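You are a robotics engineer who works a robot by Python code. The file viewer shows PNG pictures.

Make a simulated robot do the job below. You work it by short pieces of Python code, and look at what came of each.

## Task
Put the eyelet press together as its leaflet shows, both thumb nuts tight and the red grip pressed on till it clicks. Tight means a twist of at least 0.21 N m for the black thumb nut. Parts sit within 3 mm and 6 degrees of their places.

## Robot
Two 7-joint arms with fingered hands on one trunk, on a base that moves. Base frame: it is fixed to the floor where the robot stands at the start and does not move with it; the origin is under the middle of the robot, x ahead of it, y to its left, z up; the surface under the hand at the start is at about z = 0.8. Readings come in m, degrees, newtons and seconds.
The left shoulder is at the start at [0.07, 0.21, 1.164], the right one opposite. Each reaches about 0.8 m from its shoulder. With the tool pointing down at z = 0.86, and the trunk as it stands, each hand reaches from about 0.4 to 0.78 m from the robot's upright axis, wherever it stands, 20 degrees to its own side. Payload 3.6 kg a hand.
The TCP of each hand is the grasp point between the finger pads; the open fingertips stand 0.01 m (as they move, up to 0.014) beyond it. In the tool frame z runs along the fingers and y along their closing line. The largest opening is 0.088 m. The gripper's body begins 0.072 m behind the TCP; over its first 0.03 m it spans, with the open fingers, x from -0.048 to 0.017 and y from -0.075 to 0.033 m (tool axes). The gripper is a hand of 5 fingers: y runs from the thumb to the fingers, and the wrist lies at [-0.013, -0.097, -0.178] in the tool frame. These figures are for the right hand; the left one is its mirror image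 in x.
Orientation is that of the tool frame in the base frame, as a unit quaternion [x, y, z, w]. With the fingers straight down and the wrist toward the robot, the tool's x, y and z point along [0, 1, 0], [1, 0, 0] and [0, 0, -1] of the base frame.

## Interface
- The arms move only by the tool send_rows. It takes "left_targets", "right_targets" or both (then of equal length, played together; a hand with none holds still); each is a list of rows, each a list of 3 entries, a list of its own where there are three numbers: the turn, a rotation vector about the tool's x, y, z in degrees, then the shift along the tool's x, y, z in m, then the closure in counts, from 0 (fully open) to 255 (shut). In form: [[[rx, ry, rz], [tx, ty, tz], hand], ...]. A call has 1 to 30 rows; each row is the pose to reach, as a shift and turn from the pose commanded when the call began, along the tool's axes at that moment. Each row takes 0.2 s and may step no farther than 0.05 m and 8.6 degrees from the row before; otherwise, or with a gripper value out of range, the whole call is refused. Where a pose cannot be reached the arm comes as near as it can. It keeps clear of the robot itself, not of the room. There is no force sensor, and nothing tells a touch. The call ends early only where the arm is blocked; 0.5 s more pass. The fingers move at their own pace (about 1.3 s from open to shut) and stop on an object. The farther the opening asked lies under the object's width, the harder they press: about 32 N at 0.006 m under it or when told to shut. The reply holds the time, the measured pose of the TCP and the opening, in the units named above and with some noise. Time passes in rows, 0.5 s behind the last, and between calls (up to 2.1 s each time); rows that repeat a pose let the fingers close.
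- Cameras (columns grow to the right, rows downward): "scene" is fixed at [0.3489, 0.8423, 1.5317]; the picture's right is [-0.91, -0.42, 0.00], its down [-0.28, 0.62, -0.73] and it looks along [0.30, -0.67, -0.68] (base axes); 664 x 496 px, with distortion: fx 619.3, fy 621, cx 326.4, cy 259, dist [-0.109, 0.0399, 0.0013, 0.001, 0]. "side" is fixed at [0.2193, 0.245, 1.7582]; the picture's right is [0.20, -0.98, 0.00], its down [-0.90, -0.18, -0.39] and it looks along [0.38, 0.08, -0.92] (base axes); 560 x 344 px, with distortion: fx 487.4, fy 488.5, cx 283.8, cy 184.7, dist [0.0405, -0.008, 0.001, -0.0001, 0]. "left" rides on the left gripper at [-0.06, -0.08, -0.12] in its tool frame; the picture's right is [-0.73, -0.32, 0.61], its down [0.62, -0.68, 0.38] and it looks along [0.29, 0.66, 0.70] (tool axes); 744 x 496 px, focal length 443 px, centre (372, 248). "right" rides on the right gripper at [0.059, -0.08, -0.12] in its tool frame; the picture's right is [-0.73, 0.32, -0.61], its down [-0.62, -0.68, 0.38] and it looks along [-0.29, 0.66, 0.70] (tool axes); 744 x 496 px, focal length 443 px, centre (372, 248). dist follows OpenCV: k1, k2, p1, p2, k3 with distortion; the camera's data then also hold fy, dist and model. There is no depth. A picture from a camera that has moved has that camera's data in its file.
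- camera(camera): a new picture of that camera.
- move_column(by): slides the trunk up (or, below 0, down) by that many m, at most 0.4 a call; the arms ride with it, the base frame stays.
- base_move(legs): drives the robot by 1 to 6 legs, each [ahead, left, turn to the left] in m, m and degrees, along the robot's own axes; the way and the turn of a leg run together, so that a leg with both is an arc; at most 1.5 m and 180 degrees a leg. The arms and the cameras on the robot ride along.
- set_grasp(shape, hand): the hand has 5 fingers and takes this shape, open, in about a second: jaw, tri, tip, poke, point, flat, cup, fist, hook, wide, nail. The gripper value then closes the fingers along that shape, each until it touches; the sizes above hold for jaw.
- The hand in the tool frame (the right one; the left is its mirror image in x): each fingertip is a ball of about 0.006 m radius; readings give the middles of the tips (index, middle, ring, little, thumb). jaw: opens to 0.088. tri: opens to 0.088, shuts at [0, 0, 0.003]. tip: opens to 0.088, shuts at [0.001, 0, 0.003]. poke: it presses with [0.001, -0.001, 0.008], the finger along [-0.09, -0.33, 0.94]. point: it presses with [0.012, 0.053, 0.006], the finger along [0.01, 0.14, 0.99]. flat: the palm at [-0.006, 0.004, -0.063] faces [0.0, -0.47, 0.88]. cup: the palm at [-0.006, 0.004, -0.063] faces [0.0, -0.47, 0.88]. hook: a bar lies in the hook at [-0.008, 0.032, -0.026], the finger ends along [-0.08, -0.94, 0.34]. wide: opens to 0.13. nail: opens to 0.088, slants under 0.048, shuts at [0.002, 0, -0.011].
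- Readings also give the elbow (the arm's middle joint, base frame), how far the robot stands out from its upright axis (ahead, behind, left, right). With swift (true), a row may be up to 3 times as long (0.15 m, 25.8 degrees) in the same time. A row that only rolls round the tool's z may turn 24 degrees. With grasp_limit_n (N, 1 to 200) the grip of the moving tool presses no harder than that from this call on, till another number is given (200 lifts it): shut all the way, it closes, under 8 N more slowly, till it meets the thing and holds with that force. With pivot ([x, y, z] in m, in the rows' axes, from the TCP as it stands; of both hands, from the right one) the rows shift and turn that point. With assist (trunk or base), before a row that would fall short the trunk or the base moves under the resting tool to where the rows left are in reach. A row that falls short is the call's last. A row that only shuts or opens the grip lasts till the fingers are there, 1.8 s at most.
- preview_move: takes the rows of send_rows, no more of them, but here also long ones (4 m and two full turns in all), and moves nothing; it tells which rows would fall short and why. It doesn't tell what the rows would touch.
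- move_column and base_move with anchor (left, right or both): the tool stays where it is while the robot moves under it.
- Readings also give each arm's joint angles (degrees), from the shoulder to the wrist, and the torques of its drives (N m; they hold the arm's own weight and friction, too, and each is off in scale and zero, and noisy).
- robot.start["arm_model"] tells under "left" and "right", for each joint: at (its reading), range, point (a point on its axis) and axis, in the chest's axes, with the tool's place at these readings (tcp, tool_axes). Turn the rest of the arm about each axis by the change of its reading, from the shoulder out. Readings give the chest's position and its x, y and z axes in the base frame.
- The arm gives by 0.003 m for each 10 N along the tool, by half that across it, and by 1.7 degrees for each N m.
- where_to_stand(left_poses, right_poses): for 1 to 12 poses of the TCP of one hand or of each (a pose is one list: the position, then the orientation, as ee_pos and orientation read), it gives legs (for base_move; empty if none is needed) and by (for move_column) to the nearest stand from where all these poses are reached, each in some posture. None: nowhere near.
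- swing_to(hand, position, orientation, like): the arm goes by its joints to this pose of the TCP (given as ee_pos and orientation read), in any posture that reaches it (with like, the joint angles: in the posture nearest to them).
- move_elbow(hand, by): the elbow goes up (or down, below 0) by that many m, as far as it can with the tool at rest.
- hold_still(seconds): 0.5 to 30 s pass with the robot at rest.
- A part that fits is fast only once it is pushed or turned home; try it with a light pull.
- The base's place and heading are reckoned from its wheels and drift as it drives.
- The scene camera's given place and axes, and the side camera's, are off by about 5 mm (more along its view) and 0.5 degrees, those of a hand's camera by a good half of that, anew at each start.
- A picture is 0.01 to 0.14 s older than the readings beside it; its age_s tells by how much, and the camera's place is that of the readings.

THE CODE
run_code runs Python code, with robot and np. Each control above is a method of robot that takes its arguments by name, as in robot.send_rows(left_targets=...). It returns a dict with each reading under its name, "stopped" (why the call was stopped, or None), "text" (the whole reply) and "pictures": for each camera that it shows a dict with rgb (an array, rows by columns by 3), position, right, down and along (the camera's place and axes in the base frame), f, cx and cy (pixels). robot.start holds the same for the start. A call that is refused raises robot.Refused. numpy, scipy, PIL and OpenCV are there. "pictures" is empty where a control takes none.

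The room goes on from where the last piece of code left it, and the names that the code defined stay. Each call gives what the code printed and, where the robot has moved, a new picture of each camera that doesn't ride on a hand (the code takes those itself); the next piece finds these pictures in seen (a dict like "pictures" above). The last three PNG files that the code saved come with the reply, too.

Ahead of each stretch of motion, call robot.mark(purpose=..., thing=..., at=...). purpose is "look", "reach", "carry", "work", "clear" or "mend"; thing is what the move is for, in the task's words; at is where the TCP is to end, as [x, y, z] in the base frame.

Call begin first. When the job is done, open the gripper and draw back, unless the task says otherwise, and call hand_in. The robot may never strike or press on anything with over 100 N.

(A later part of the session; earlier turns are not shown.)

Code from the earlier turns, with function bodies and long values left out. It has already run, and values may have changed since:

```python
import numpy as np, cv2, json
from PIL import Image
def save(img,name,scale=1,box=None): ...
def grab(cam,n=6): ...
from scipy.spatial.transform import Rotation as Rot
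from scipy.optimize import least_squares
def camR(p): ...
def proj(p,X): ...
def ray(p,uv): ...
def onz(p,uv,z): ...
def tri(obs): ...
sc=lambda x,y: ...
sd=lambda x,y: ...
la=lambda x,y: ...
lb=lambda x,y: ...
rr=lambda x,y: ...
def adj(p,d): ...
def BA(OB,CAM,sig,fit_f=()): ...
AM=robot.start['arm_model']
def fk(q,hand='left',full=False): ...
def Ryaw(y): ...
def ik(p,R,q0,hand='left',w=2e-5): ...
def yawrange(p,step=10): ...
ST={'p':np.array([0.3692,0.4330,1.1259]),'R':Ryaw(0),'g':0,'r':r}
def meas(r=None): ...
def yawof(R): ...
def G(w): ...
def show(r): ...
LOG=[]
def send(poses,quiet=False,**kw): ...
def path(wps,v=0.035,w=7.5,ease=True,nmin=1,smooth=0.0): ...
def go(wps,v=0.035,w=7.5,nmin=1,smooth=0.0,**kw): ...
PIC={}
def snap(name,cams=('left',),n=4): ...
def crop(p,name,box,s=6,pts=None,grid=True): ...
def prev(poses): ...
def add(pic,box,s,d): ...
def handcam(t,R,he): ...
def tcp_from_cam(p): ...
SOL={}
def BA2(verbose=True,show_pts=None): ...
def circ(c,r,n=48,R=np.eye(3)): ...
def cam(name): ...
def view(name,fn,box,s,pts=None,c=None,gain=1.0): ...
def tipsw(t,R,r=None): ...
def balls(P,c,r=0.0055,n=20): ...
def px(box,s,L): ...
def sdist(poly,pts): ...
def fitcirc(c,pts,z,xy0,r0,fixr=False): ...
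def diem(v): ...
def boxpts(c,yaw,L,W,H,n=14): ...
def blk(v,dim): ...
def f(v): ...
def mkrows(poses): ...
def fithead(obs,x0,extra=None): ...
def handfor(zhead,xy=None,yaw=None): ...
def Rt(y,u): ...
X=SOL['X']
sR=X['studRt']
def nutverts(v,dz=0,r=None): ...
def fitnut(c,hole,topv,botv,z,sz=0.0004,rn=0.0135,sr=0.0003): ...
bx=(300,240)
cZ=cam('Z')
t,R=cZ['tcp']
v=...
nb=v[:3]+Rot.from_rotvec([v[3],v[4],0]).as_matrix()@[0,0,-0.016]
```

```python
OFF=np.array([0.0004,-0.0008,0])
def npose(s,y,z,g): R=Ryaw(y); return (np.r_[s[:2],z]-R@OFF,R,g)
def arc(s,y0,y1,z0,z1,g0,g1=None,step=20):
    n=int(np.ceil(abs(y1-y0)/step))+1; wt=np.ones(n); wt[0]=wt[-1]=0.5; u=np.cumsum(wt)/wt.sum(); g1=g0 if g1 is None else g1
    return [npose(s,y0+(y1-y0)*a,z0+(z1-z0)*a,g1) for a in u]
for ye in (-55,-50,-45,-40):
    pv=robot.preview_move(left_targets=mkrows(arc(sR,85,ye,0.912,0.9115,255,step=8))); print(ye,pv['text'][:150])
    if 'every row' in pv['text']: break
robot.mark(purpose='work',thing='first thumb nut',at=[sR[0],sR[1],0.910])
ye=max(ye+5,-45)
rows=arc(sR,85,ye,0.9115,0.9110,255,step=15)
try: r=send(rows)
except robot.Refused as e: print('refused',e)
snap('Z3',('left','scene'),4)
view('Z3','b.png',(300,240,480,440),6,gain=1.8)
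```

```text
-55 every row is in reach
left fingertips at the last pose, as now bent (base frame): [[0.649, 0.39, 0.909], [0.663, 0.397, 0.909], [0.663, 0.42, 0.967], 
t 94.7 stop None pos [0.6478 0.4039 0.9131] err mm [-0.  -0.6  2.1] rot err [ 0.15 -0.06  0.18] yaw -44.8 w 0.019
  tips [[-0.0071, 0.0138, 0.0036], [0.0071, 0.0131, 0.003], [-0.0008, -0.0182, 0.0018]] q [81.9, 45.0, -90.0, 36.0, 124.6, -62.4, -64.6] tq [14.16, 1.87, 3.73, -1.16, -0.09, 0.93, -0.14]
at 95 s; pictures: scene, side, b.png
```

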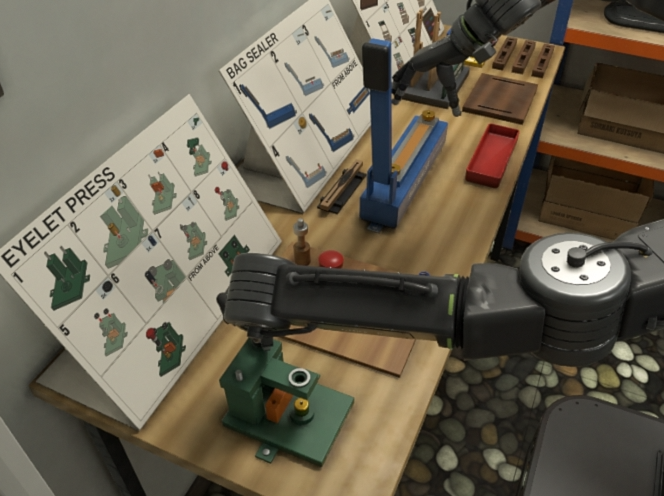

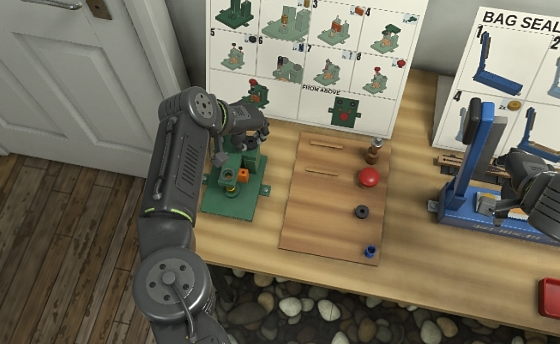

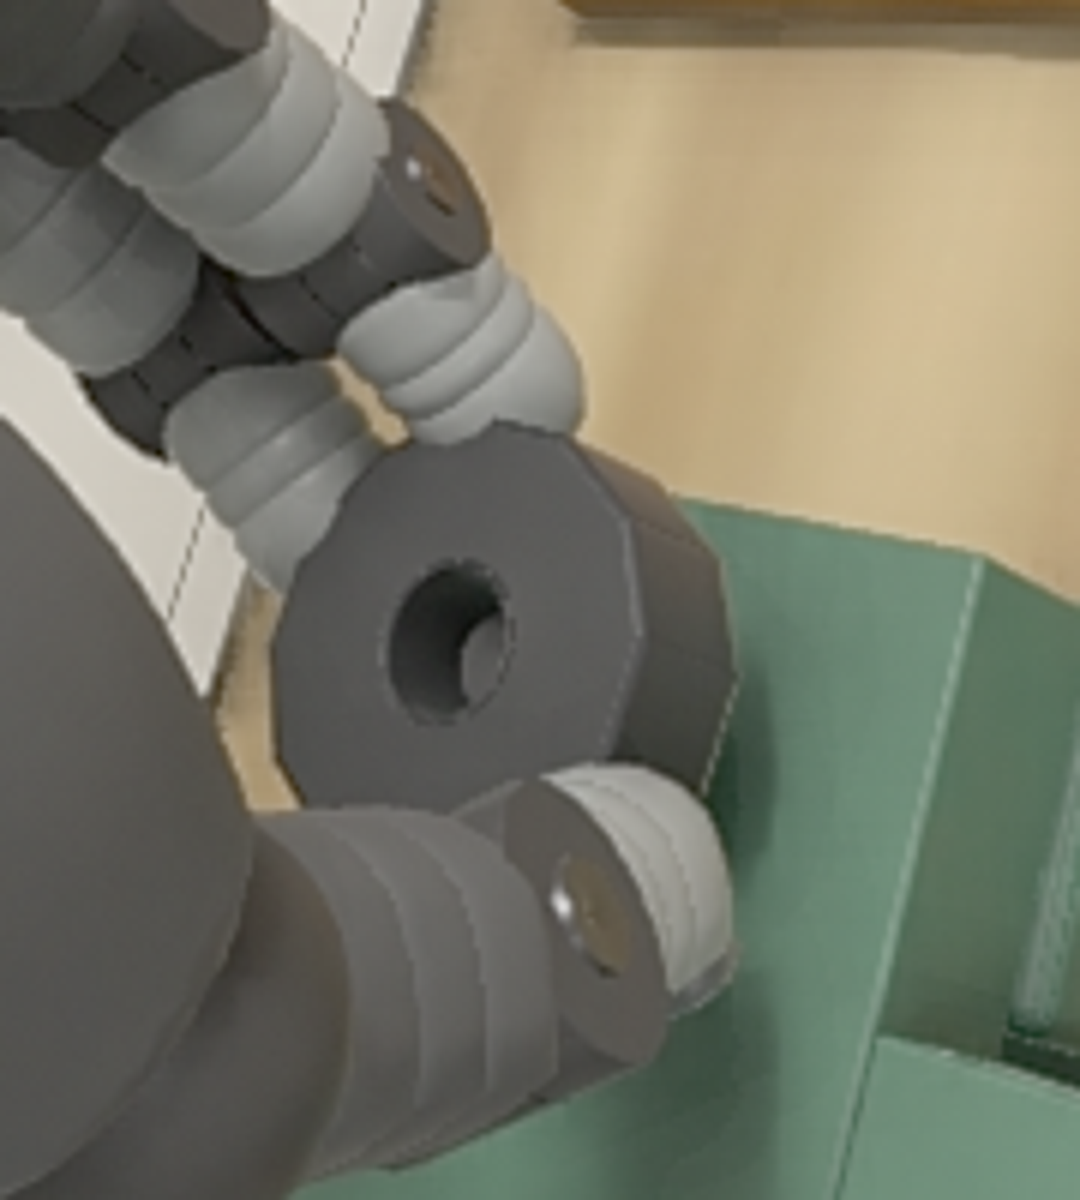

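```python
YA,YB=85,-50
def stroke(s,z,ya=None,yb=None,dz=0.0006,force=18,step=18,gopen=0.037):
    ya=YA if ya is None else ya; yb=YB if yb is None else yb
    y0=yawof(ST['R']); z0=ST['p'][2]
    rows=[(ST['p'].copy(),ST['R'].copy(),G(gopen))]
    rows+=arc(s,y0,ya,z0,z,G(gopen),step=22)
    rows+=[(rows[-1][0],rows[-1][1],255)]
    rows+=arc(s,ya,yb,z,z-dz,255,step=step)
    return send(rows,grasp_limit_n=force)
def montage(names,fn,box=(335,290,435,390),s=6,gain=2.0):
    ims=[]
    for n in names:
        im=Image.fromarray(np.clip(255*(PIC[n]['rgb']/255)**(1/gain),0,255).astype(np.uint8)).crop(box)
        ims.append(np.array(im.resize((int(im.width*s),int(im.height*s)),Image.BICUBIC)))
    while len(ims)%2: ims.append(ims[0]*0)
    Image.fromarray(np.vstack([np.hstack(ims[i:i+2]) for i in range(0,len(ims),2)])).save(fn)
r=stroke(sR,0.9110); snap('Z4',('left',),4)
r=stroke(sR,0.9105); snap('Z5',('left',),4)
montage(['Z3','Z4','Z5'],'a.png')
```

```text
t 101.0 stop None pos [0.6498 0.4063 0.9114] err mm [2.  1.9 1. ] rot err [-0.24 -0.33 -0.01] yaw -50.0 w 0.0179
  tips [[-0.0071, 0.0147, 0.0032], [0.0081, 0.0126, 0.0033], [-0.0024, -0.0167, 0.0025]] q [81.3, 40.3, -86.9, 25.8, 125.3, -68.9, -73.8] tq [15.69, 0.41, 3.04, 0.15, 0.46, 0.34, 0.09]
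t 107.5 stop None pos [0.65   0.4062 0.9102] err mm [2.2 1.8 0.3] rot err [-0.24 -0.33 -0.01] yaw -50.0 w 0.017
  tips [[-0.0071, 0.0147, 0.0032], [0.0081, 0.0126, 0.0033], [-0.0005, -0.0171, 0.0035]] q [81.3, 40.0, -88.3, 25.3, 126.8, -68.6, -74.3] tq [14.84, -1.76, 3.95, 1.6, 1.24, 0.12, 0.13]
at 108 s; pictures: scene, side, a.png
```

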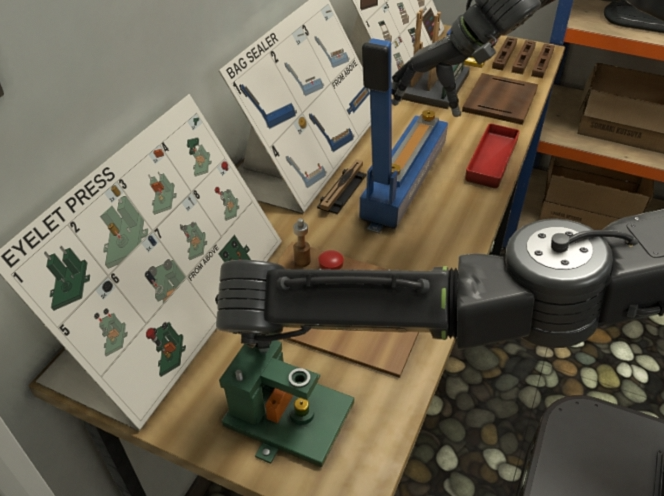

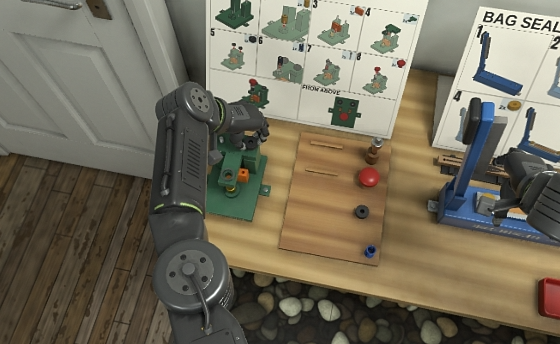

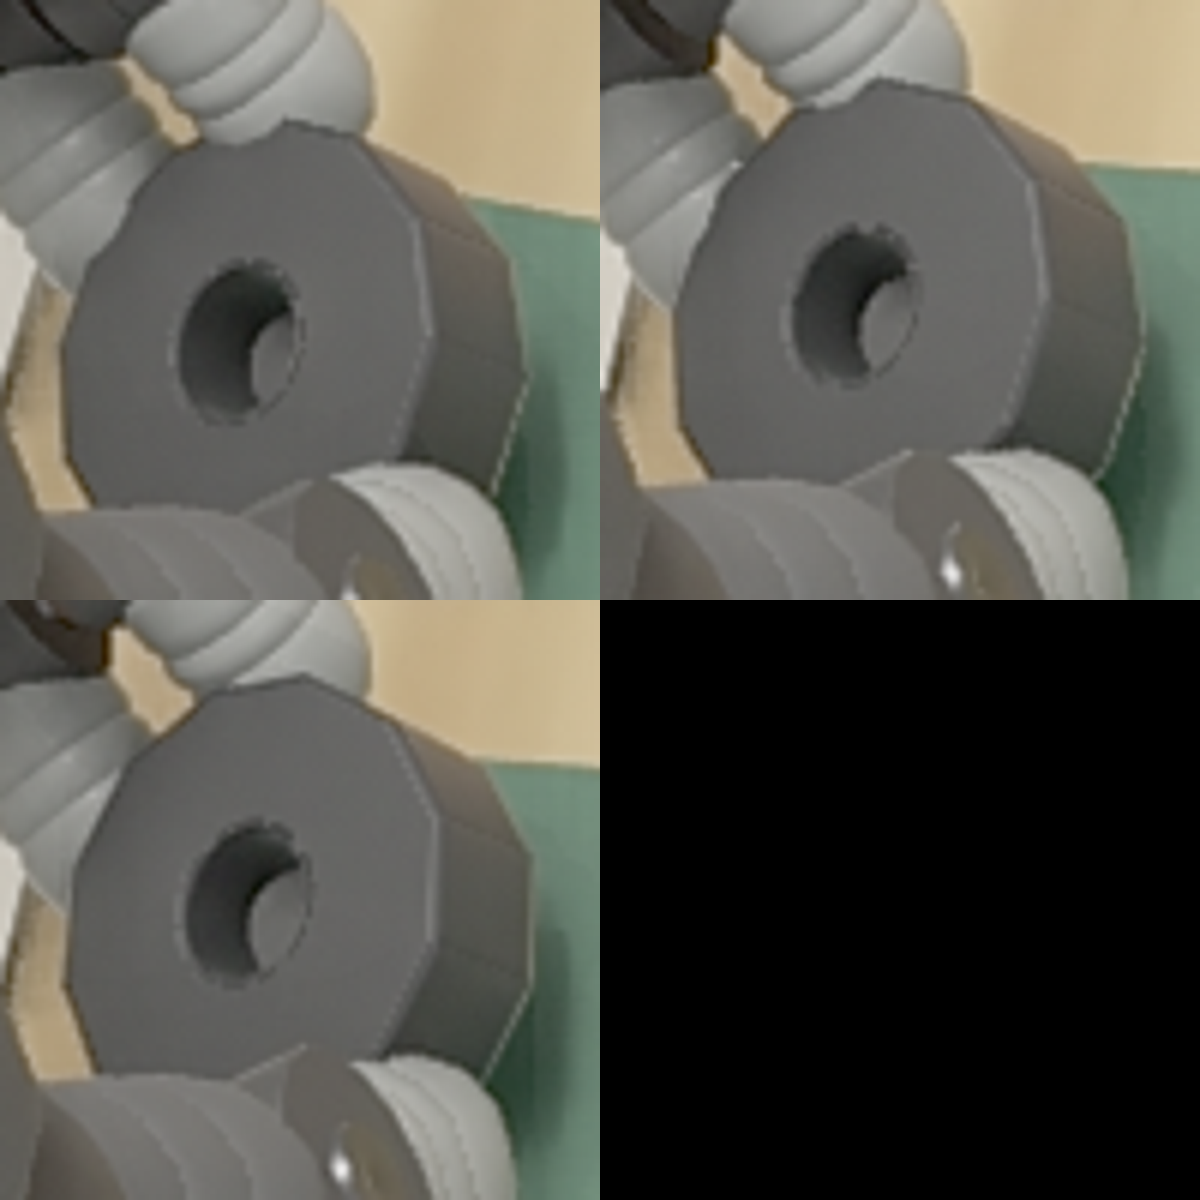

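```python
YB=-43
r=stroke(sR,0.9102); snap('Z6',('left',),4)
r=stroke(sR,0.9097); snap('Z7',('left',),4)
montage(['Z4','Z5','Z6','Z7'],'a.png')
```

```text
t 113.8 stop None pos [0.6467 0.4052 0.9103] err mm [-1.2  0.7  0.7] rot err [-0.05  0.11  0.13] yaw -42.9 w 0.0193
  tips [[-0.0074, 0.0143, 0.0034], [0.0081, 0.0144, 0.003], [-0.0016, -0.0157, 0.0019]] q [81.9, 46.5, -90.5, 39.2, 123.6, -60.2, -61.3] tq [15.52, 0.61, 5.15, -0.52, 0.48, 1.23, -0.07]
t 120.0 stop None pos [0.6476 0.4046 0.9094] err mm [-0.3  0.1  0.3] rot err [-0.11 -0.05  0.03] yaw -43.0 w 0.0189
  tips [[-0.0082, 0.0139, 0.0029], [0.0082, 0.0145, 0.0032], [-0.0029, -0.017, 0.0018]] q [82.2, 46.5, -91.2, 39.2, 124.3, -60.1, -61.5] tq [15.57, 1.86, 4.87, -1.21, 0.25, 0.88, -0.06]
at 120 s; pictures: scene, side, a.png
```

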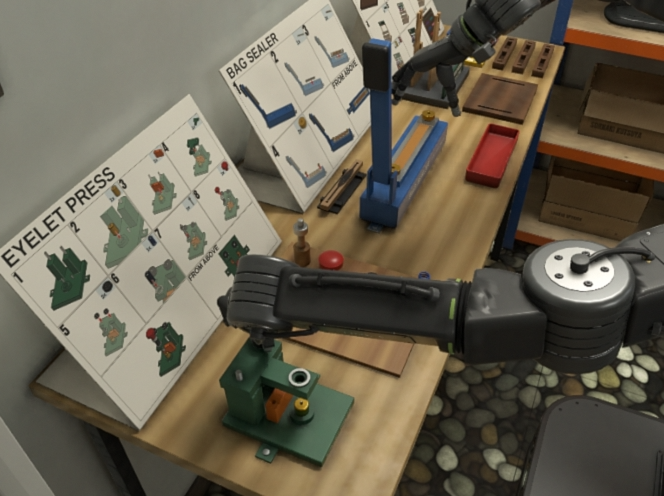

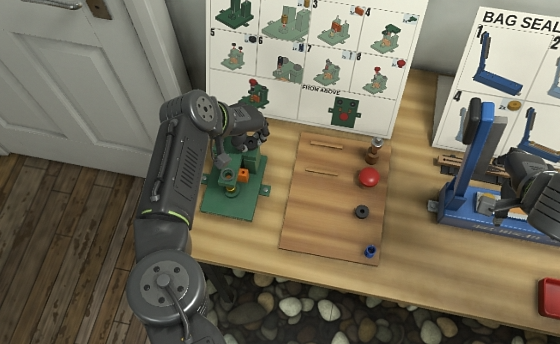

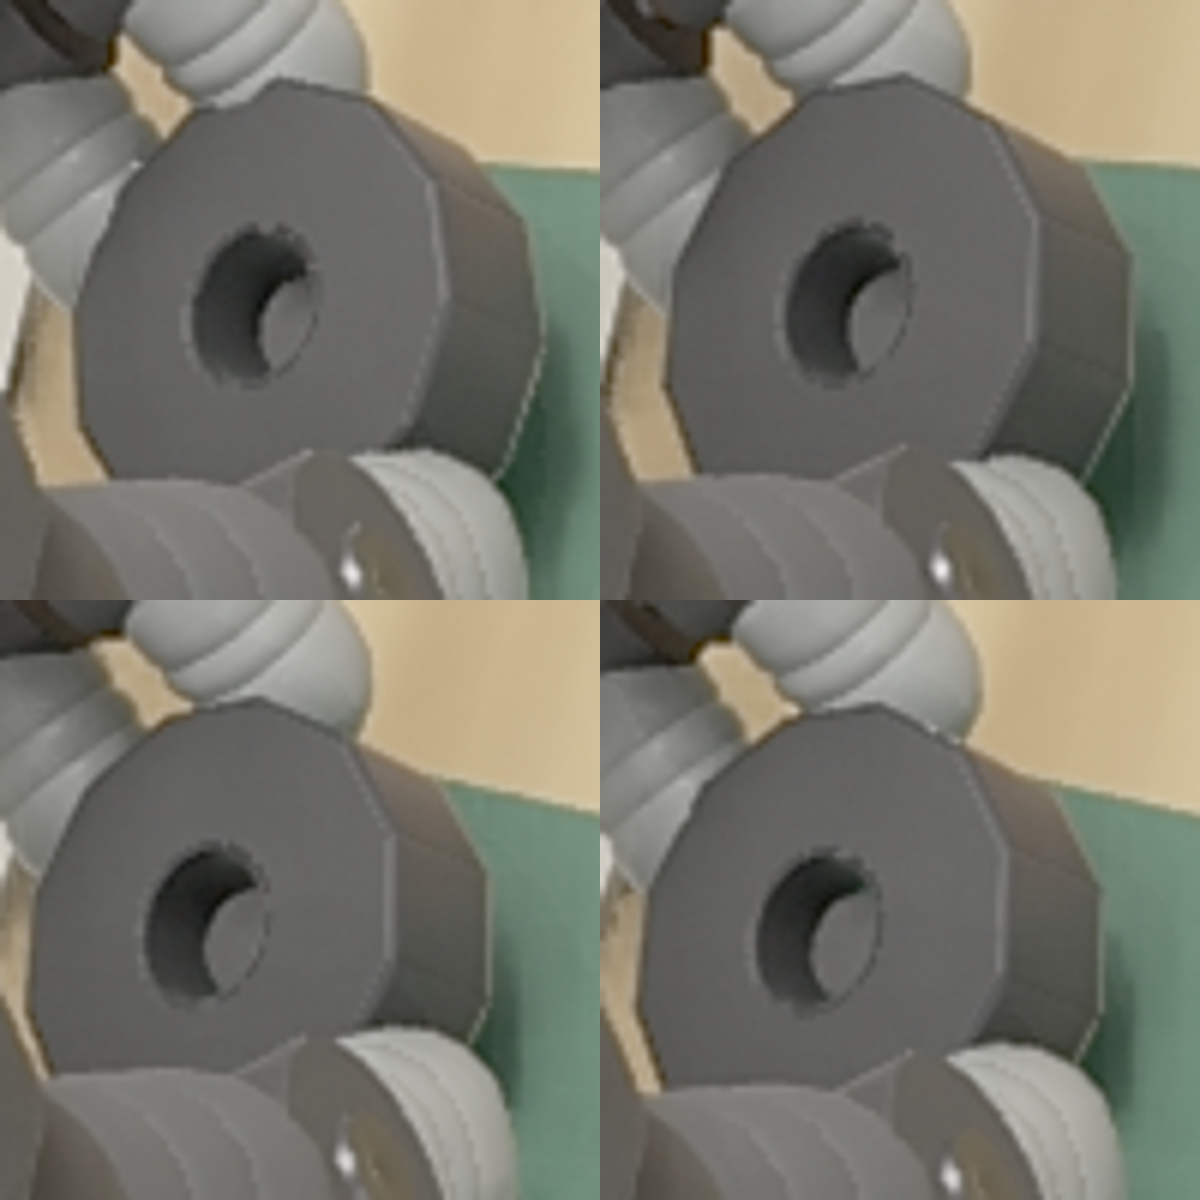

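```python
r=stroke(sR,0.9095,dz=0.0004); snap('Z8',('left',),4)
r=stroke(sR,0.9092,dz=0.0004); snap('Z9',('left',),4)
montage(['Z6','Z7','Z8','Z9'],'a.png')
```

```text
t 126.3 stop None pos [0.6484 0.4064 0.9083] err mm [ 0.5  1.9 -0.8] rot err [-0.15  0.06  0.03] yaw -43.0 w 0.0169
  tips [[-0.0063, 0.0142, 0.0033], [0.0086, 0.0134, 0.0033], [-0.0003, -0.0185, 0.0028]] q [82.0, 45.6, -90.9, 37.3, 124.6, -60.7, -62.4] tq [15.03, 1.03, 4.03, -0.41, 0.21, 0.4, 0.02]
t 133.1 stop None pos [0.6472 0.4053 0.9084] err mm [-0.7  0.8 -0.4] rot err [-0.41  0.07 -0.23] yaw -43.2 w 0.0175
  tips [[-0.0076, 0.0147, 0.0031], [0.0073, 0.0145, 0.0032], [-0.0019, -0.0159, 0.0031]] q [81.3, 46.0, -89.2, 37.8, 123.5, -61.0, -62.4] tq [15.83, 2.57, 4.09, -0.52, 0.11, 0.85, 0.0]
at 133 s; pictures: scene, side, a.png
```

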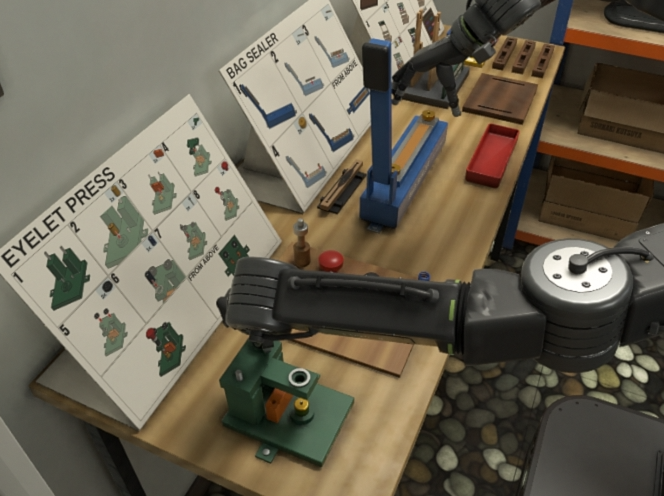

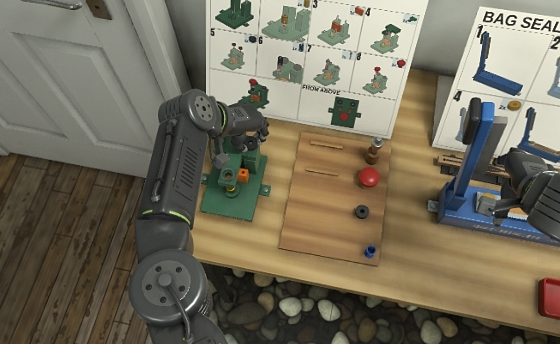

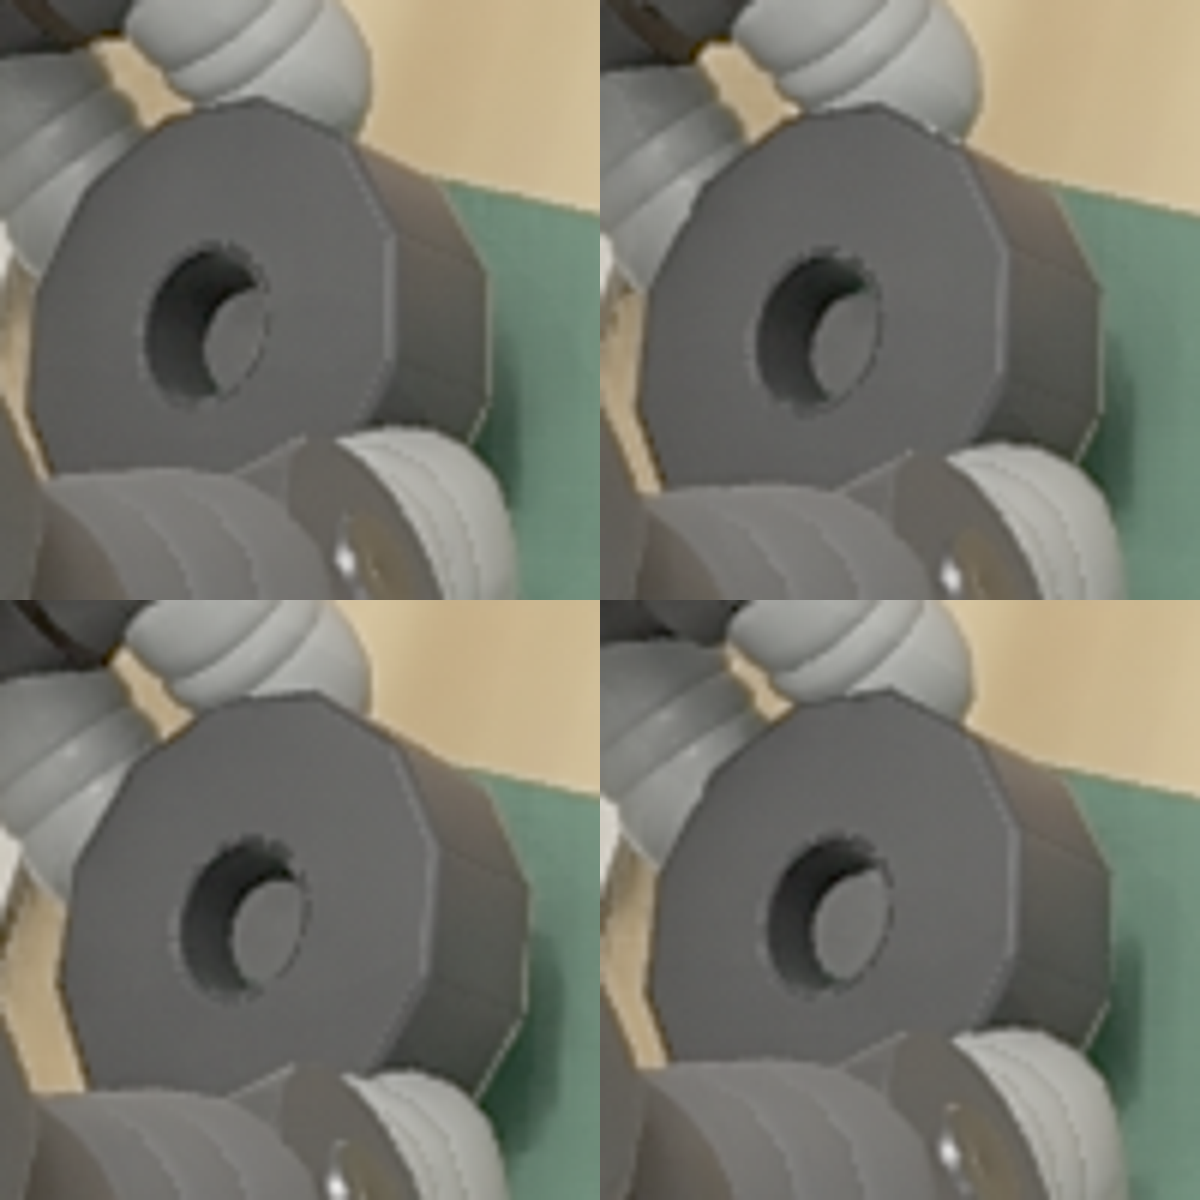

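```python
def jac(q):
    m=AM['left']; R=np.eye(3); t=np.zeros(3); A=[];P=[]
    for i in range(7):
        a=np.array(m['axis'][i]); a/=np.linalg.norm(a); p=np.array(m['point'][i])
        A.append(R@a);P.append(R@p+t)
        Ri=Rot.from_rotvec(a*np.radians(q[i]-m['at'][i])).as_matrix(); t=R@(p-Ri@p)+t; R=R@Ri
    e=R@np.array(m['tcp'])+t
    return np.array([np.r_[np.cross(a,e-p),a] for a,p in zip(A,P)])
SIG=np.array([.45,.45,.2,.2,.06,.06,.035])
def wrench(r,tq0,prior=np.array([15,15,15,.08,.08,2.])):
    J=jac(r['left_joint angles']); d=np.array(r['left_joint torques'])-tq0
    A=np.vstack([J/SIG[:,None],np.diag(1/prior)]); w=np.linalg.lstsq(A,np.r_[d/SIG,np.zeros(6)],rcond=None)[0]
    return w,np.sqrt(np.diag(np.linalg.inv(A.T@A)))
free=[l[2] for l in LOG[-4:]]; tq0=np.mean([x['left_joint torques'] for x in free],0)
for x in free: print(np.round(wrench(x,tq0)[0],2))
print('sd',np.round(wrench(free[0],tq0)[1],2))
r=stroke(sR,0.9088,dz=0.0003,force=24); snap('Z10',('left',),4)
print(np.round(wrench(r,tq0)[0],2))
montage(['Z9','Z10'],'a.png')
```

```text
[ 2.48 -0.65 -0.18 -0.03 -0.01 -0.04]
[-0.16  0.91  1.05 -0.04 -0.01 -0.03]
[-1.9  -0.74 -0.61  0.03  0.02  0.01]
[-0.42  0.45 -0.24  0.04 -0.    0.06]
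sd [0.58 0.39 0.63 0.07 0.08 0.06]
t 139.1 stop None pos [0.6475 0.405  0.9079] err mm [-0.4  0.5 -0.6] rot err [ 0.09 -0.21 -0.08] yaw -43.1 w 0.014
  tips [[-0.0109, 0.0113, 0.0028], [0.0086, 0.014, 0.0032], [-0.0015, -0.0163, 0.0016]] q [82.0, 46.6, -91.1, 39.4, 124.3, -59.8, -61.8] tq [15.62, 2.48, 4.9, -1.33, 0.18, 0.72, -0.05]
[-1.37  1.39  1.83 -0.03 -0.01 -0.03]
at 139 s; pictures: scene, side, a.png
```

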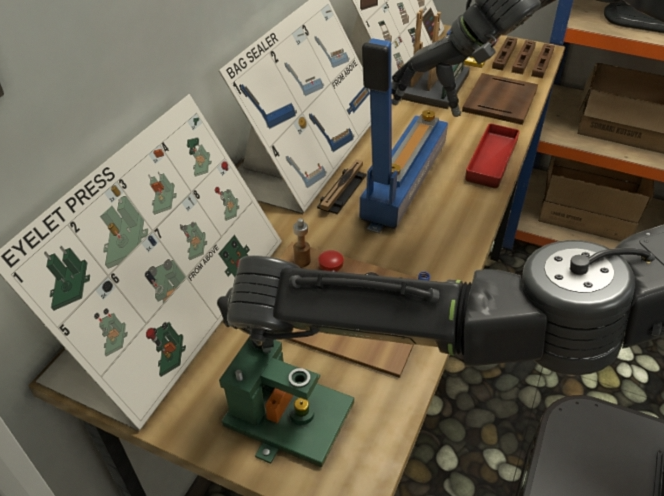

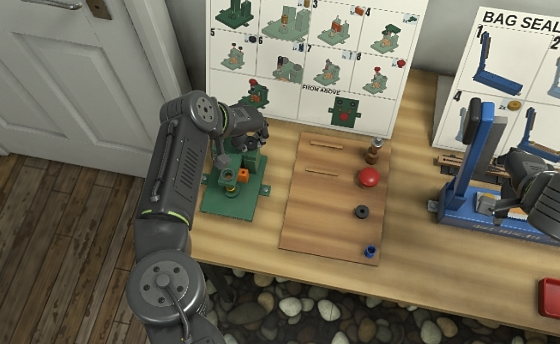

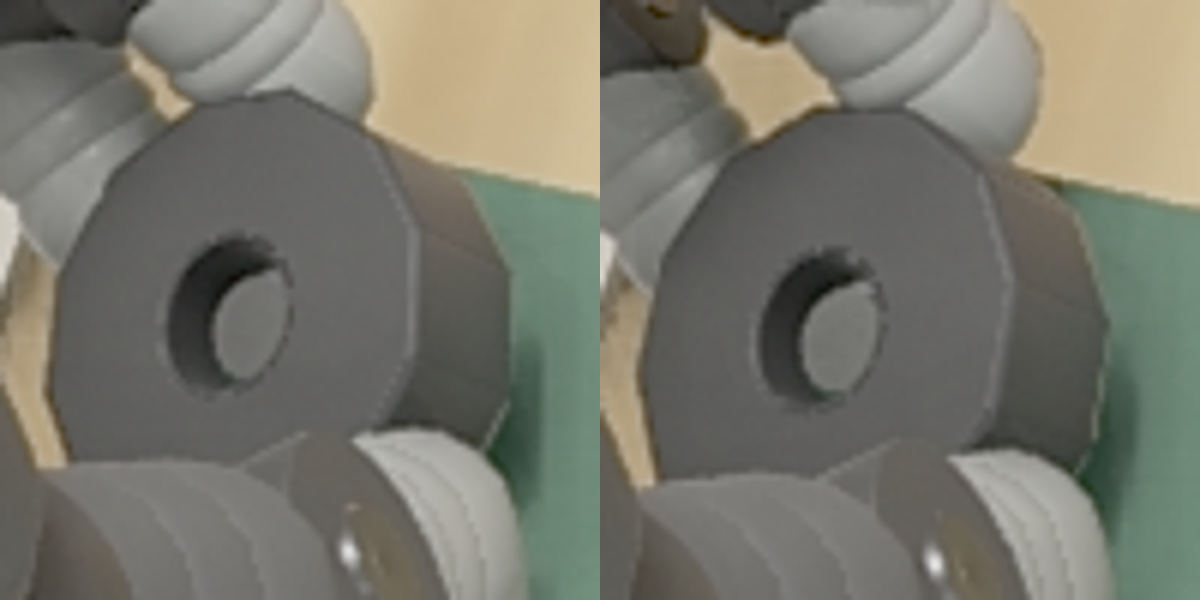

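```python
r=stroke(sR,0.9086,dz=0.0002,force=20); snap('Z11',('left',),4)
print(np.round(wrench(r,tq0)[0],2))
montage(['Z10','Z11'],'a.png')
```

```text
t 145.6 stop None pos [0.6478 0.4049 0.9084] err mm [-0.1  0.4  0. ] rot err [-0.15  0.06  0.13] yaw -42.9 w 0.0156
  tips [[-0.0072, 0.0137, 0.0051], [0.0058, 0.014, 0.0028], [-0.0021, -0.018, 0.0015]] q [81.5, 46.0, -90.1, 38.2, 123.9, -60.3, -62.0] tq [17.2, 2.81, 5.48, -1.7, 0.18, 1.51, -0.15]
[ 2.23  2.63  2.69 -0.03 -0.01 -0.05]
at 146 s; pictures: scene, side, a.png
```

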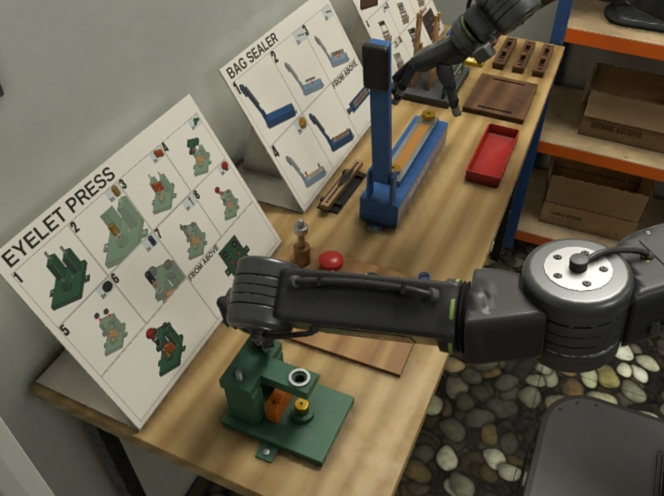

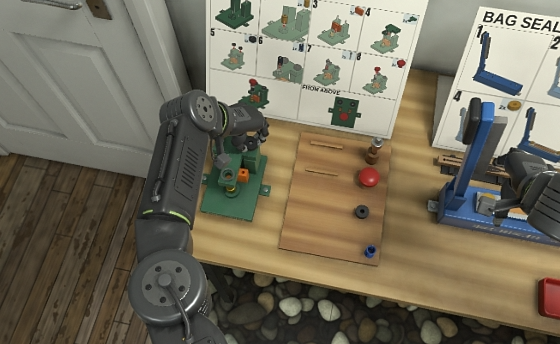

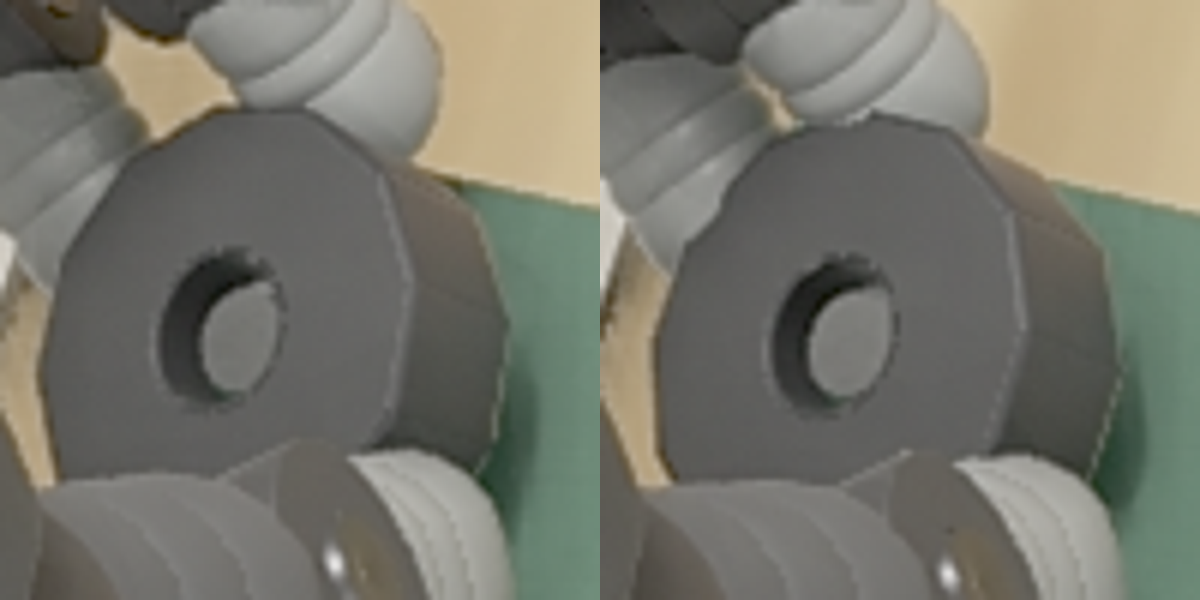

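```python
r=stroke(sR,0.9082,dz=0.0002,force=20); snap('Z12',('left',),4)
print(np.round(wrench(r,tq0)[0],2))
montage(['Z11','Z12'],'a.png')
```

```text
t 151.9 stop None pos [0.6491 0.4026 0.909 ] err mm [ 1.2 -1.9  1. ] rot err [-0.2   0.16 -0.08] yaw -43.1 w 0.0165
  tips [[-0.0087, 0.0117, 0.0034], [0.0077, 0.0128, 0.0025], [-0.0017, -0.018, 0.0025]] q [81.4, 45.5, -90.2, 37.3, 124.2, -60.7, -62.4] tq [14.64, 2.32, 4.01, -1.44, -0.13, 1.06, -0.15]
[ 0.97  1.93 -1.69 -0.02 -0.01 -0.06]
at 152 s; pictures: scene, side, a.png
```

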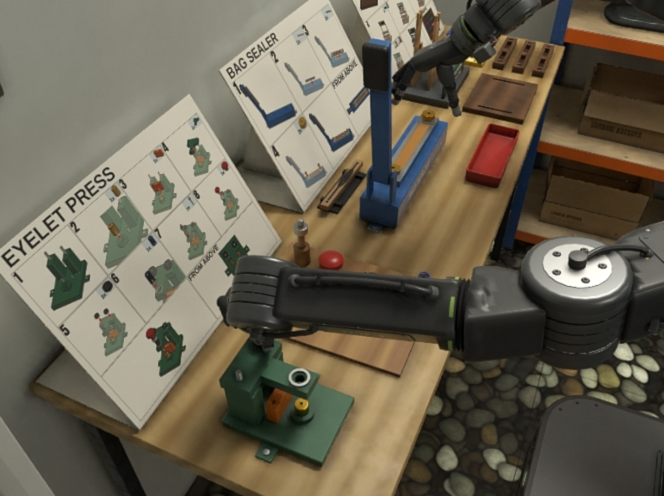

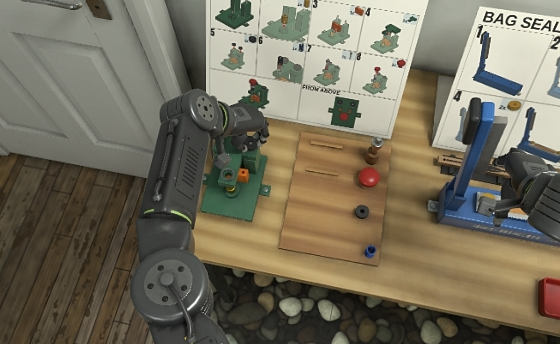

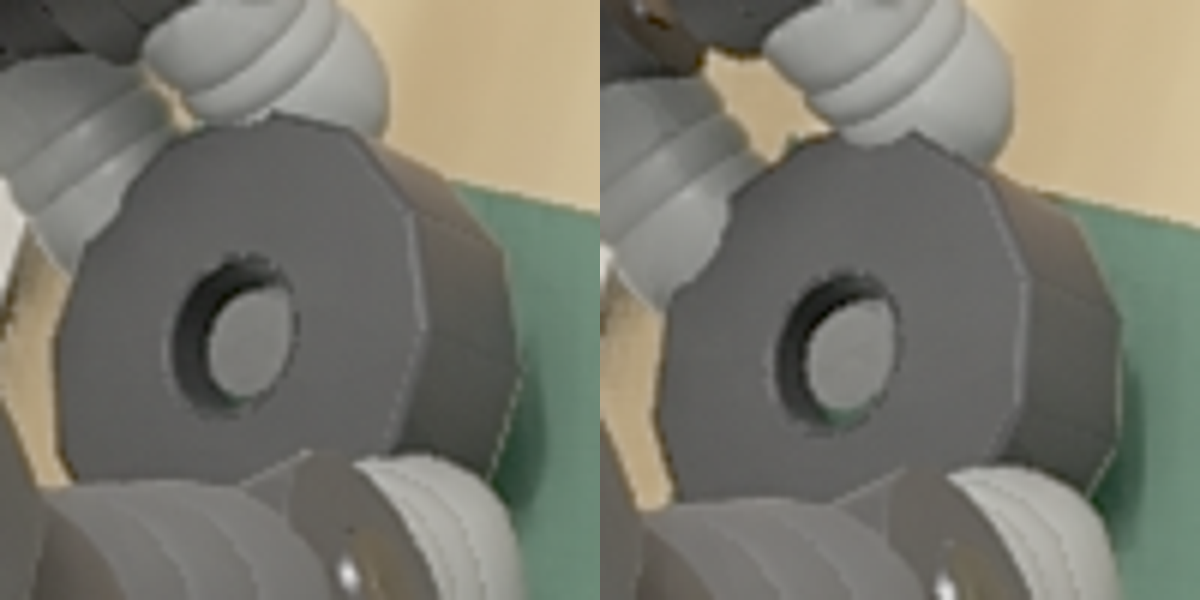

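```python
r=stroke(sR,0.9070,dz=0.0002,force=20); snap('Z13',('left','scene'),4)
print(np.round(wrench(r,tq0)[0],2))
montage(['Z12','Z13'],'a.png')
view('Z13s','b.png',(230,315,300,375),14,gain=1.8)
```

```text
t 159.0 stop None pos [0.6469 0.4052 0.9068] err mm [-1.   0.7  0. ] rot err [0.06 0.15 0.03] yaw -43.0 w 0.0169
  tips [[-0.0084, 0.0136, 0.0024], [0.008, 0.0137, 0.0027], [0.0012, -0.0182, 0.002]] q [82.4, 46.8, -91.9, 39.8, 124.7, -59.7, -61.3] tq [15.74, 1.36, 4.73, 0.76, 0.83, -0.17, 0.2]
[-5.17 -3.17  2.52  0.   -0.02  0.07]
at 159 s; pictures: scene, side, a.png, b.png
```

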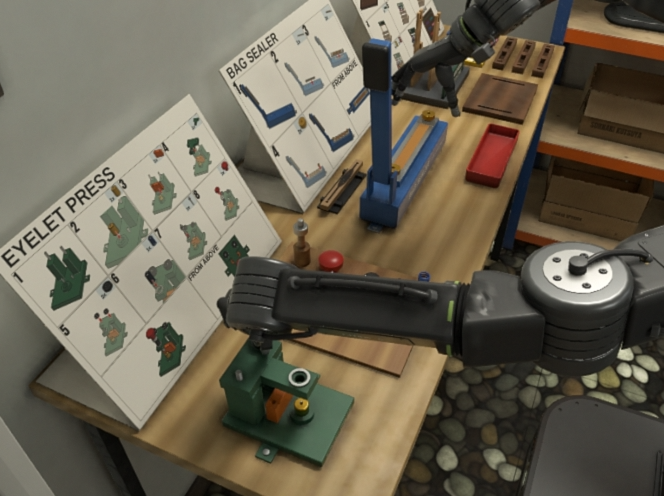

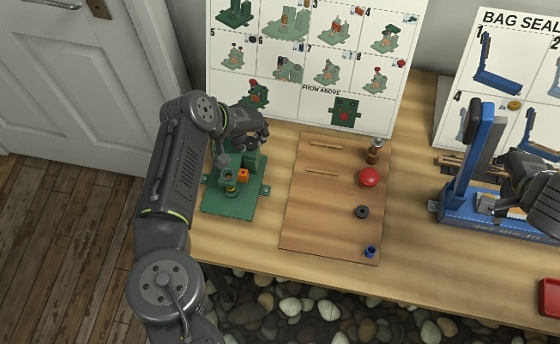

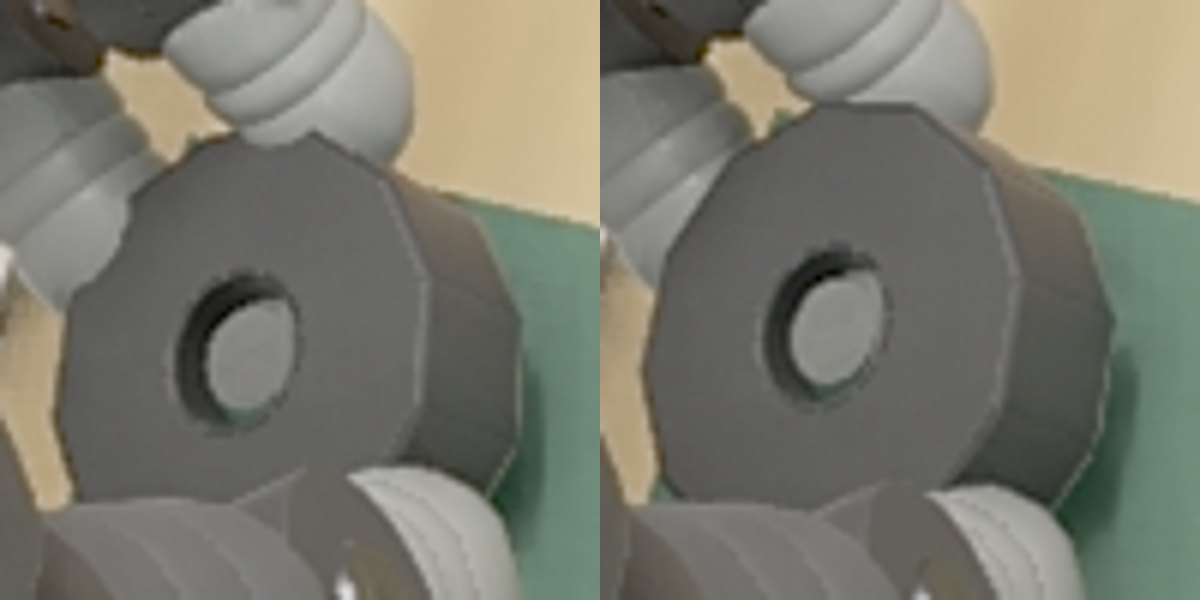

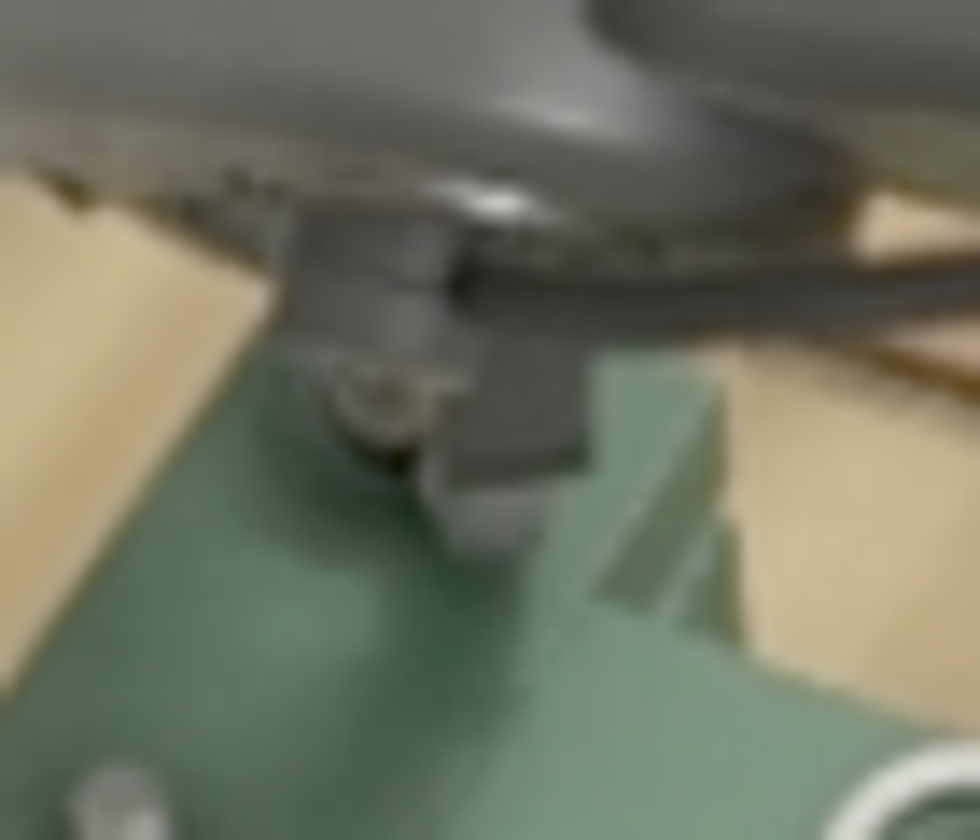

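```python
def regrip(s,z,ya=None,force=20,gopen=0.037):
    ya=YA if ya is None else ya
    y0=yawof(ST['R']); z0=ST['p'][2]
    rows=[(ST['p'].copy(),ST['R'].copy(),G(gopen))]+arc(s,y0,ya,z0,z,G(gopen),step=22)
    rows+=[(rows[-1][0],rows[-1][1],255)]
    return send(rows,grasp_limit_n=force)
r0=regrip(sR,0.9068); snap('Z14',('left',),4)
r=send(arc(sR,85,40,0.9068,0.9067,255,step=12)); snap('Z15',('left',),4)
montage(['Z14','Z15'],'a.png')
```

```text
t 164.5 stop None pos [0.6477 0.4058 0.9076] err mm [-0.3 -0.3  0.8] rot err [-0.12 -0.22  0.19] yaw 85.2 w 0.0176
  tips [[-0.0071, 0.0151, 0.0042], [0.0082, 0.0156, 0.0024], [-0.0001, -0.0171, 0.0017]] q [94.5, 31.7, -120.9, 50.3, 74.9, -79.8, 108.6] tq [15.78, -1.37, 3.77, -2.19, -0.5, 0.12, 0.08]
t 166.2 stop None pos [0.6475 0.4048 0.9066] err mm [-0.9 -0.7 -0.1] rot err [-0.1   0.05 -0.16] yaw 39.8 w 0.0161
  tips [[-0.007, 0.0142, 0.0037], [0.0082, 0.0136, 0.003], [0.0011, -0.0168, 0.0017]] q [100.2, 47.1, -123.0, 71.9, 65.8, -54.6, 79.3] tq [14.54, -3.54, 6.41, -0.26, -0.24, 1.2, 0.2]
at 166 s; pictures: scene, side, a.png
```

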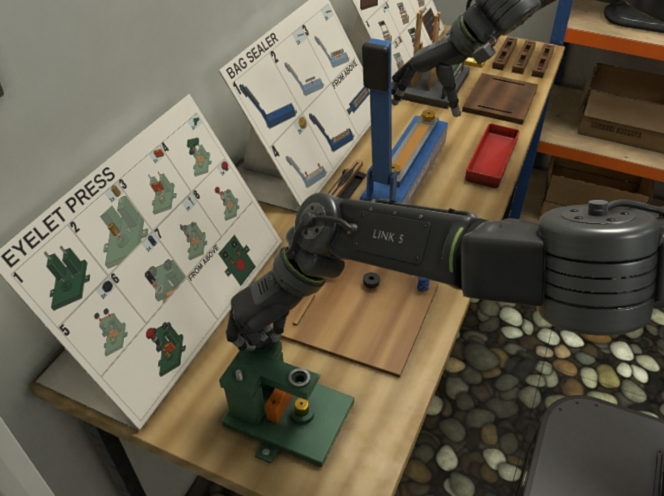

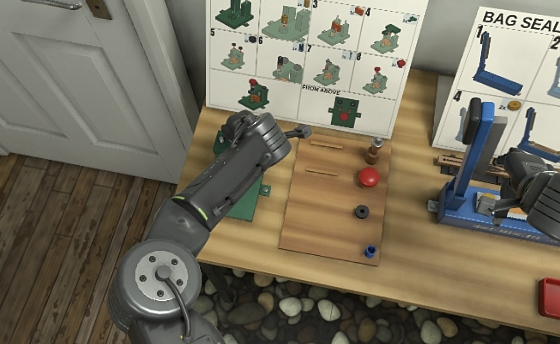

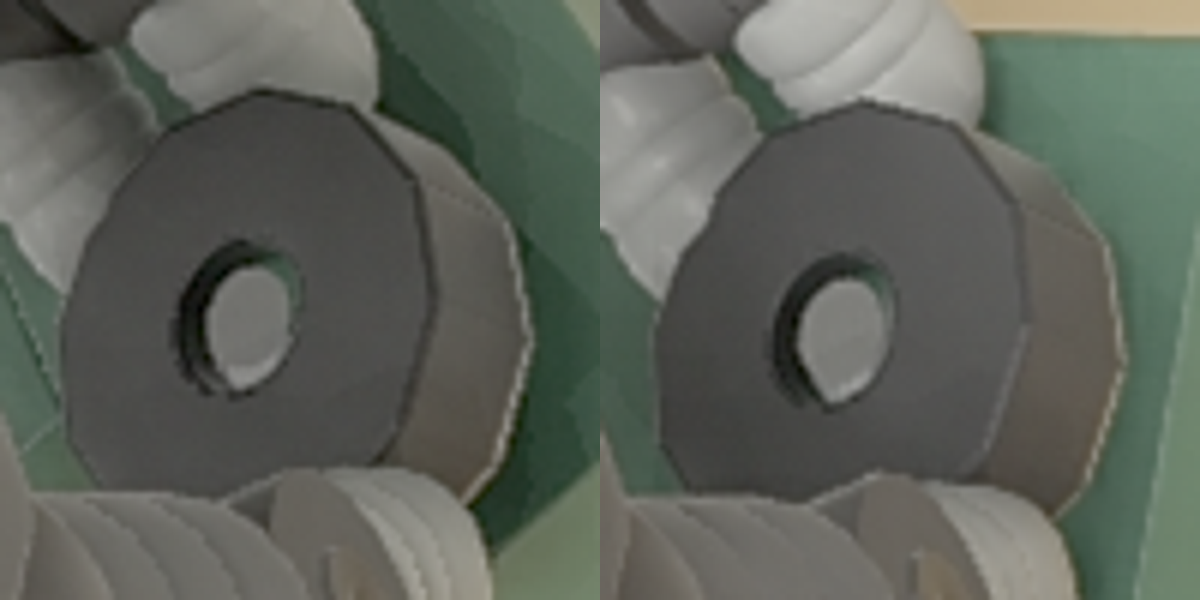

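```python
r=send(arc(sR,40,-43,0.9067,0.9065,255,step=15)); snap('Z16',('left',),4)
print(np.round(wrench(r,tq0)[0],2))
montage(['Z15','Z16'],'a.png')
```

```text
t 168.3 stop None pos [0.6495 0.4063 0.9059] err mm [ 1.6  1.8 -0.6] rot err [-0.27 -0.24  0.29] yaw -42.7 w 0.016
  tips [[-0.007, 0.0161, 0.0041], [0.0074, 0.0122, 0.0029], [-0.005, -0.0166, 0.0028]] q [81.6, 46.3, -90.8, 38.5, 124.6, -59.5, -62.2] tq [11.97, -1.85, 3.59, 2.03, 0.97, -1.14, 0.11]
[-6.95 -6.99 -2.51 -0.03 -0.   -0.18]
at 168 s; pictures: scene, side, a.png
```

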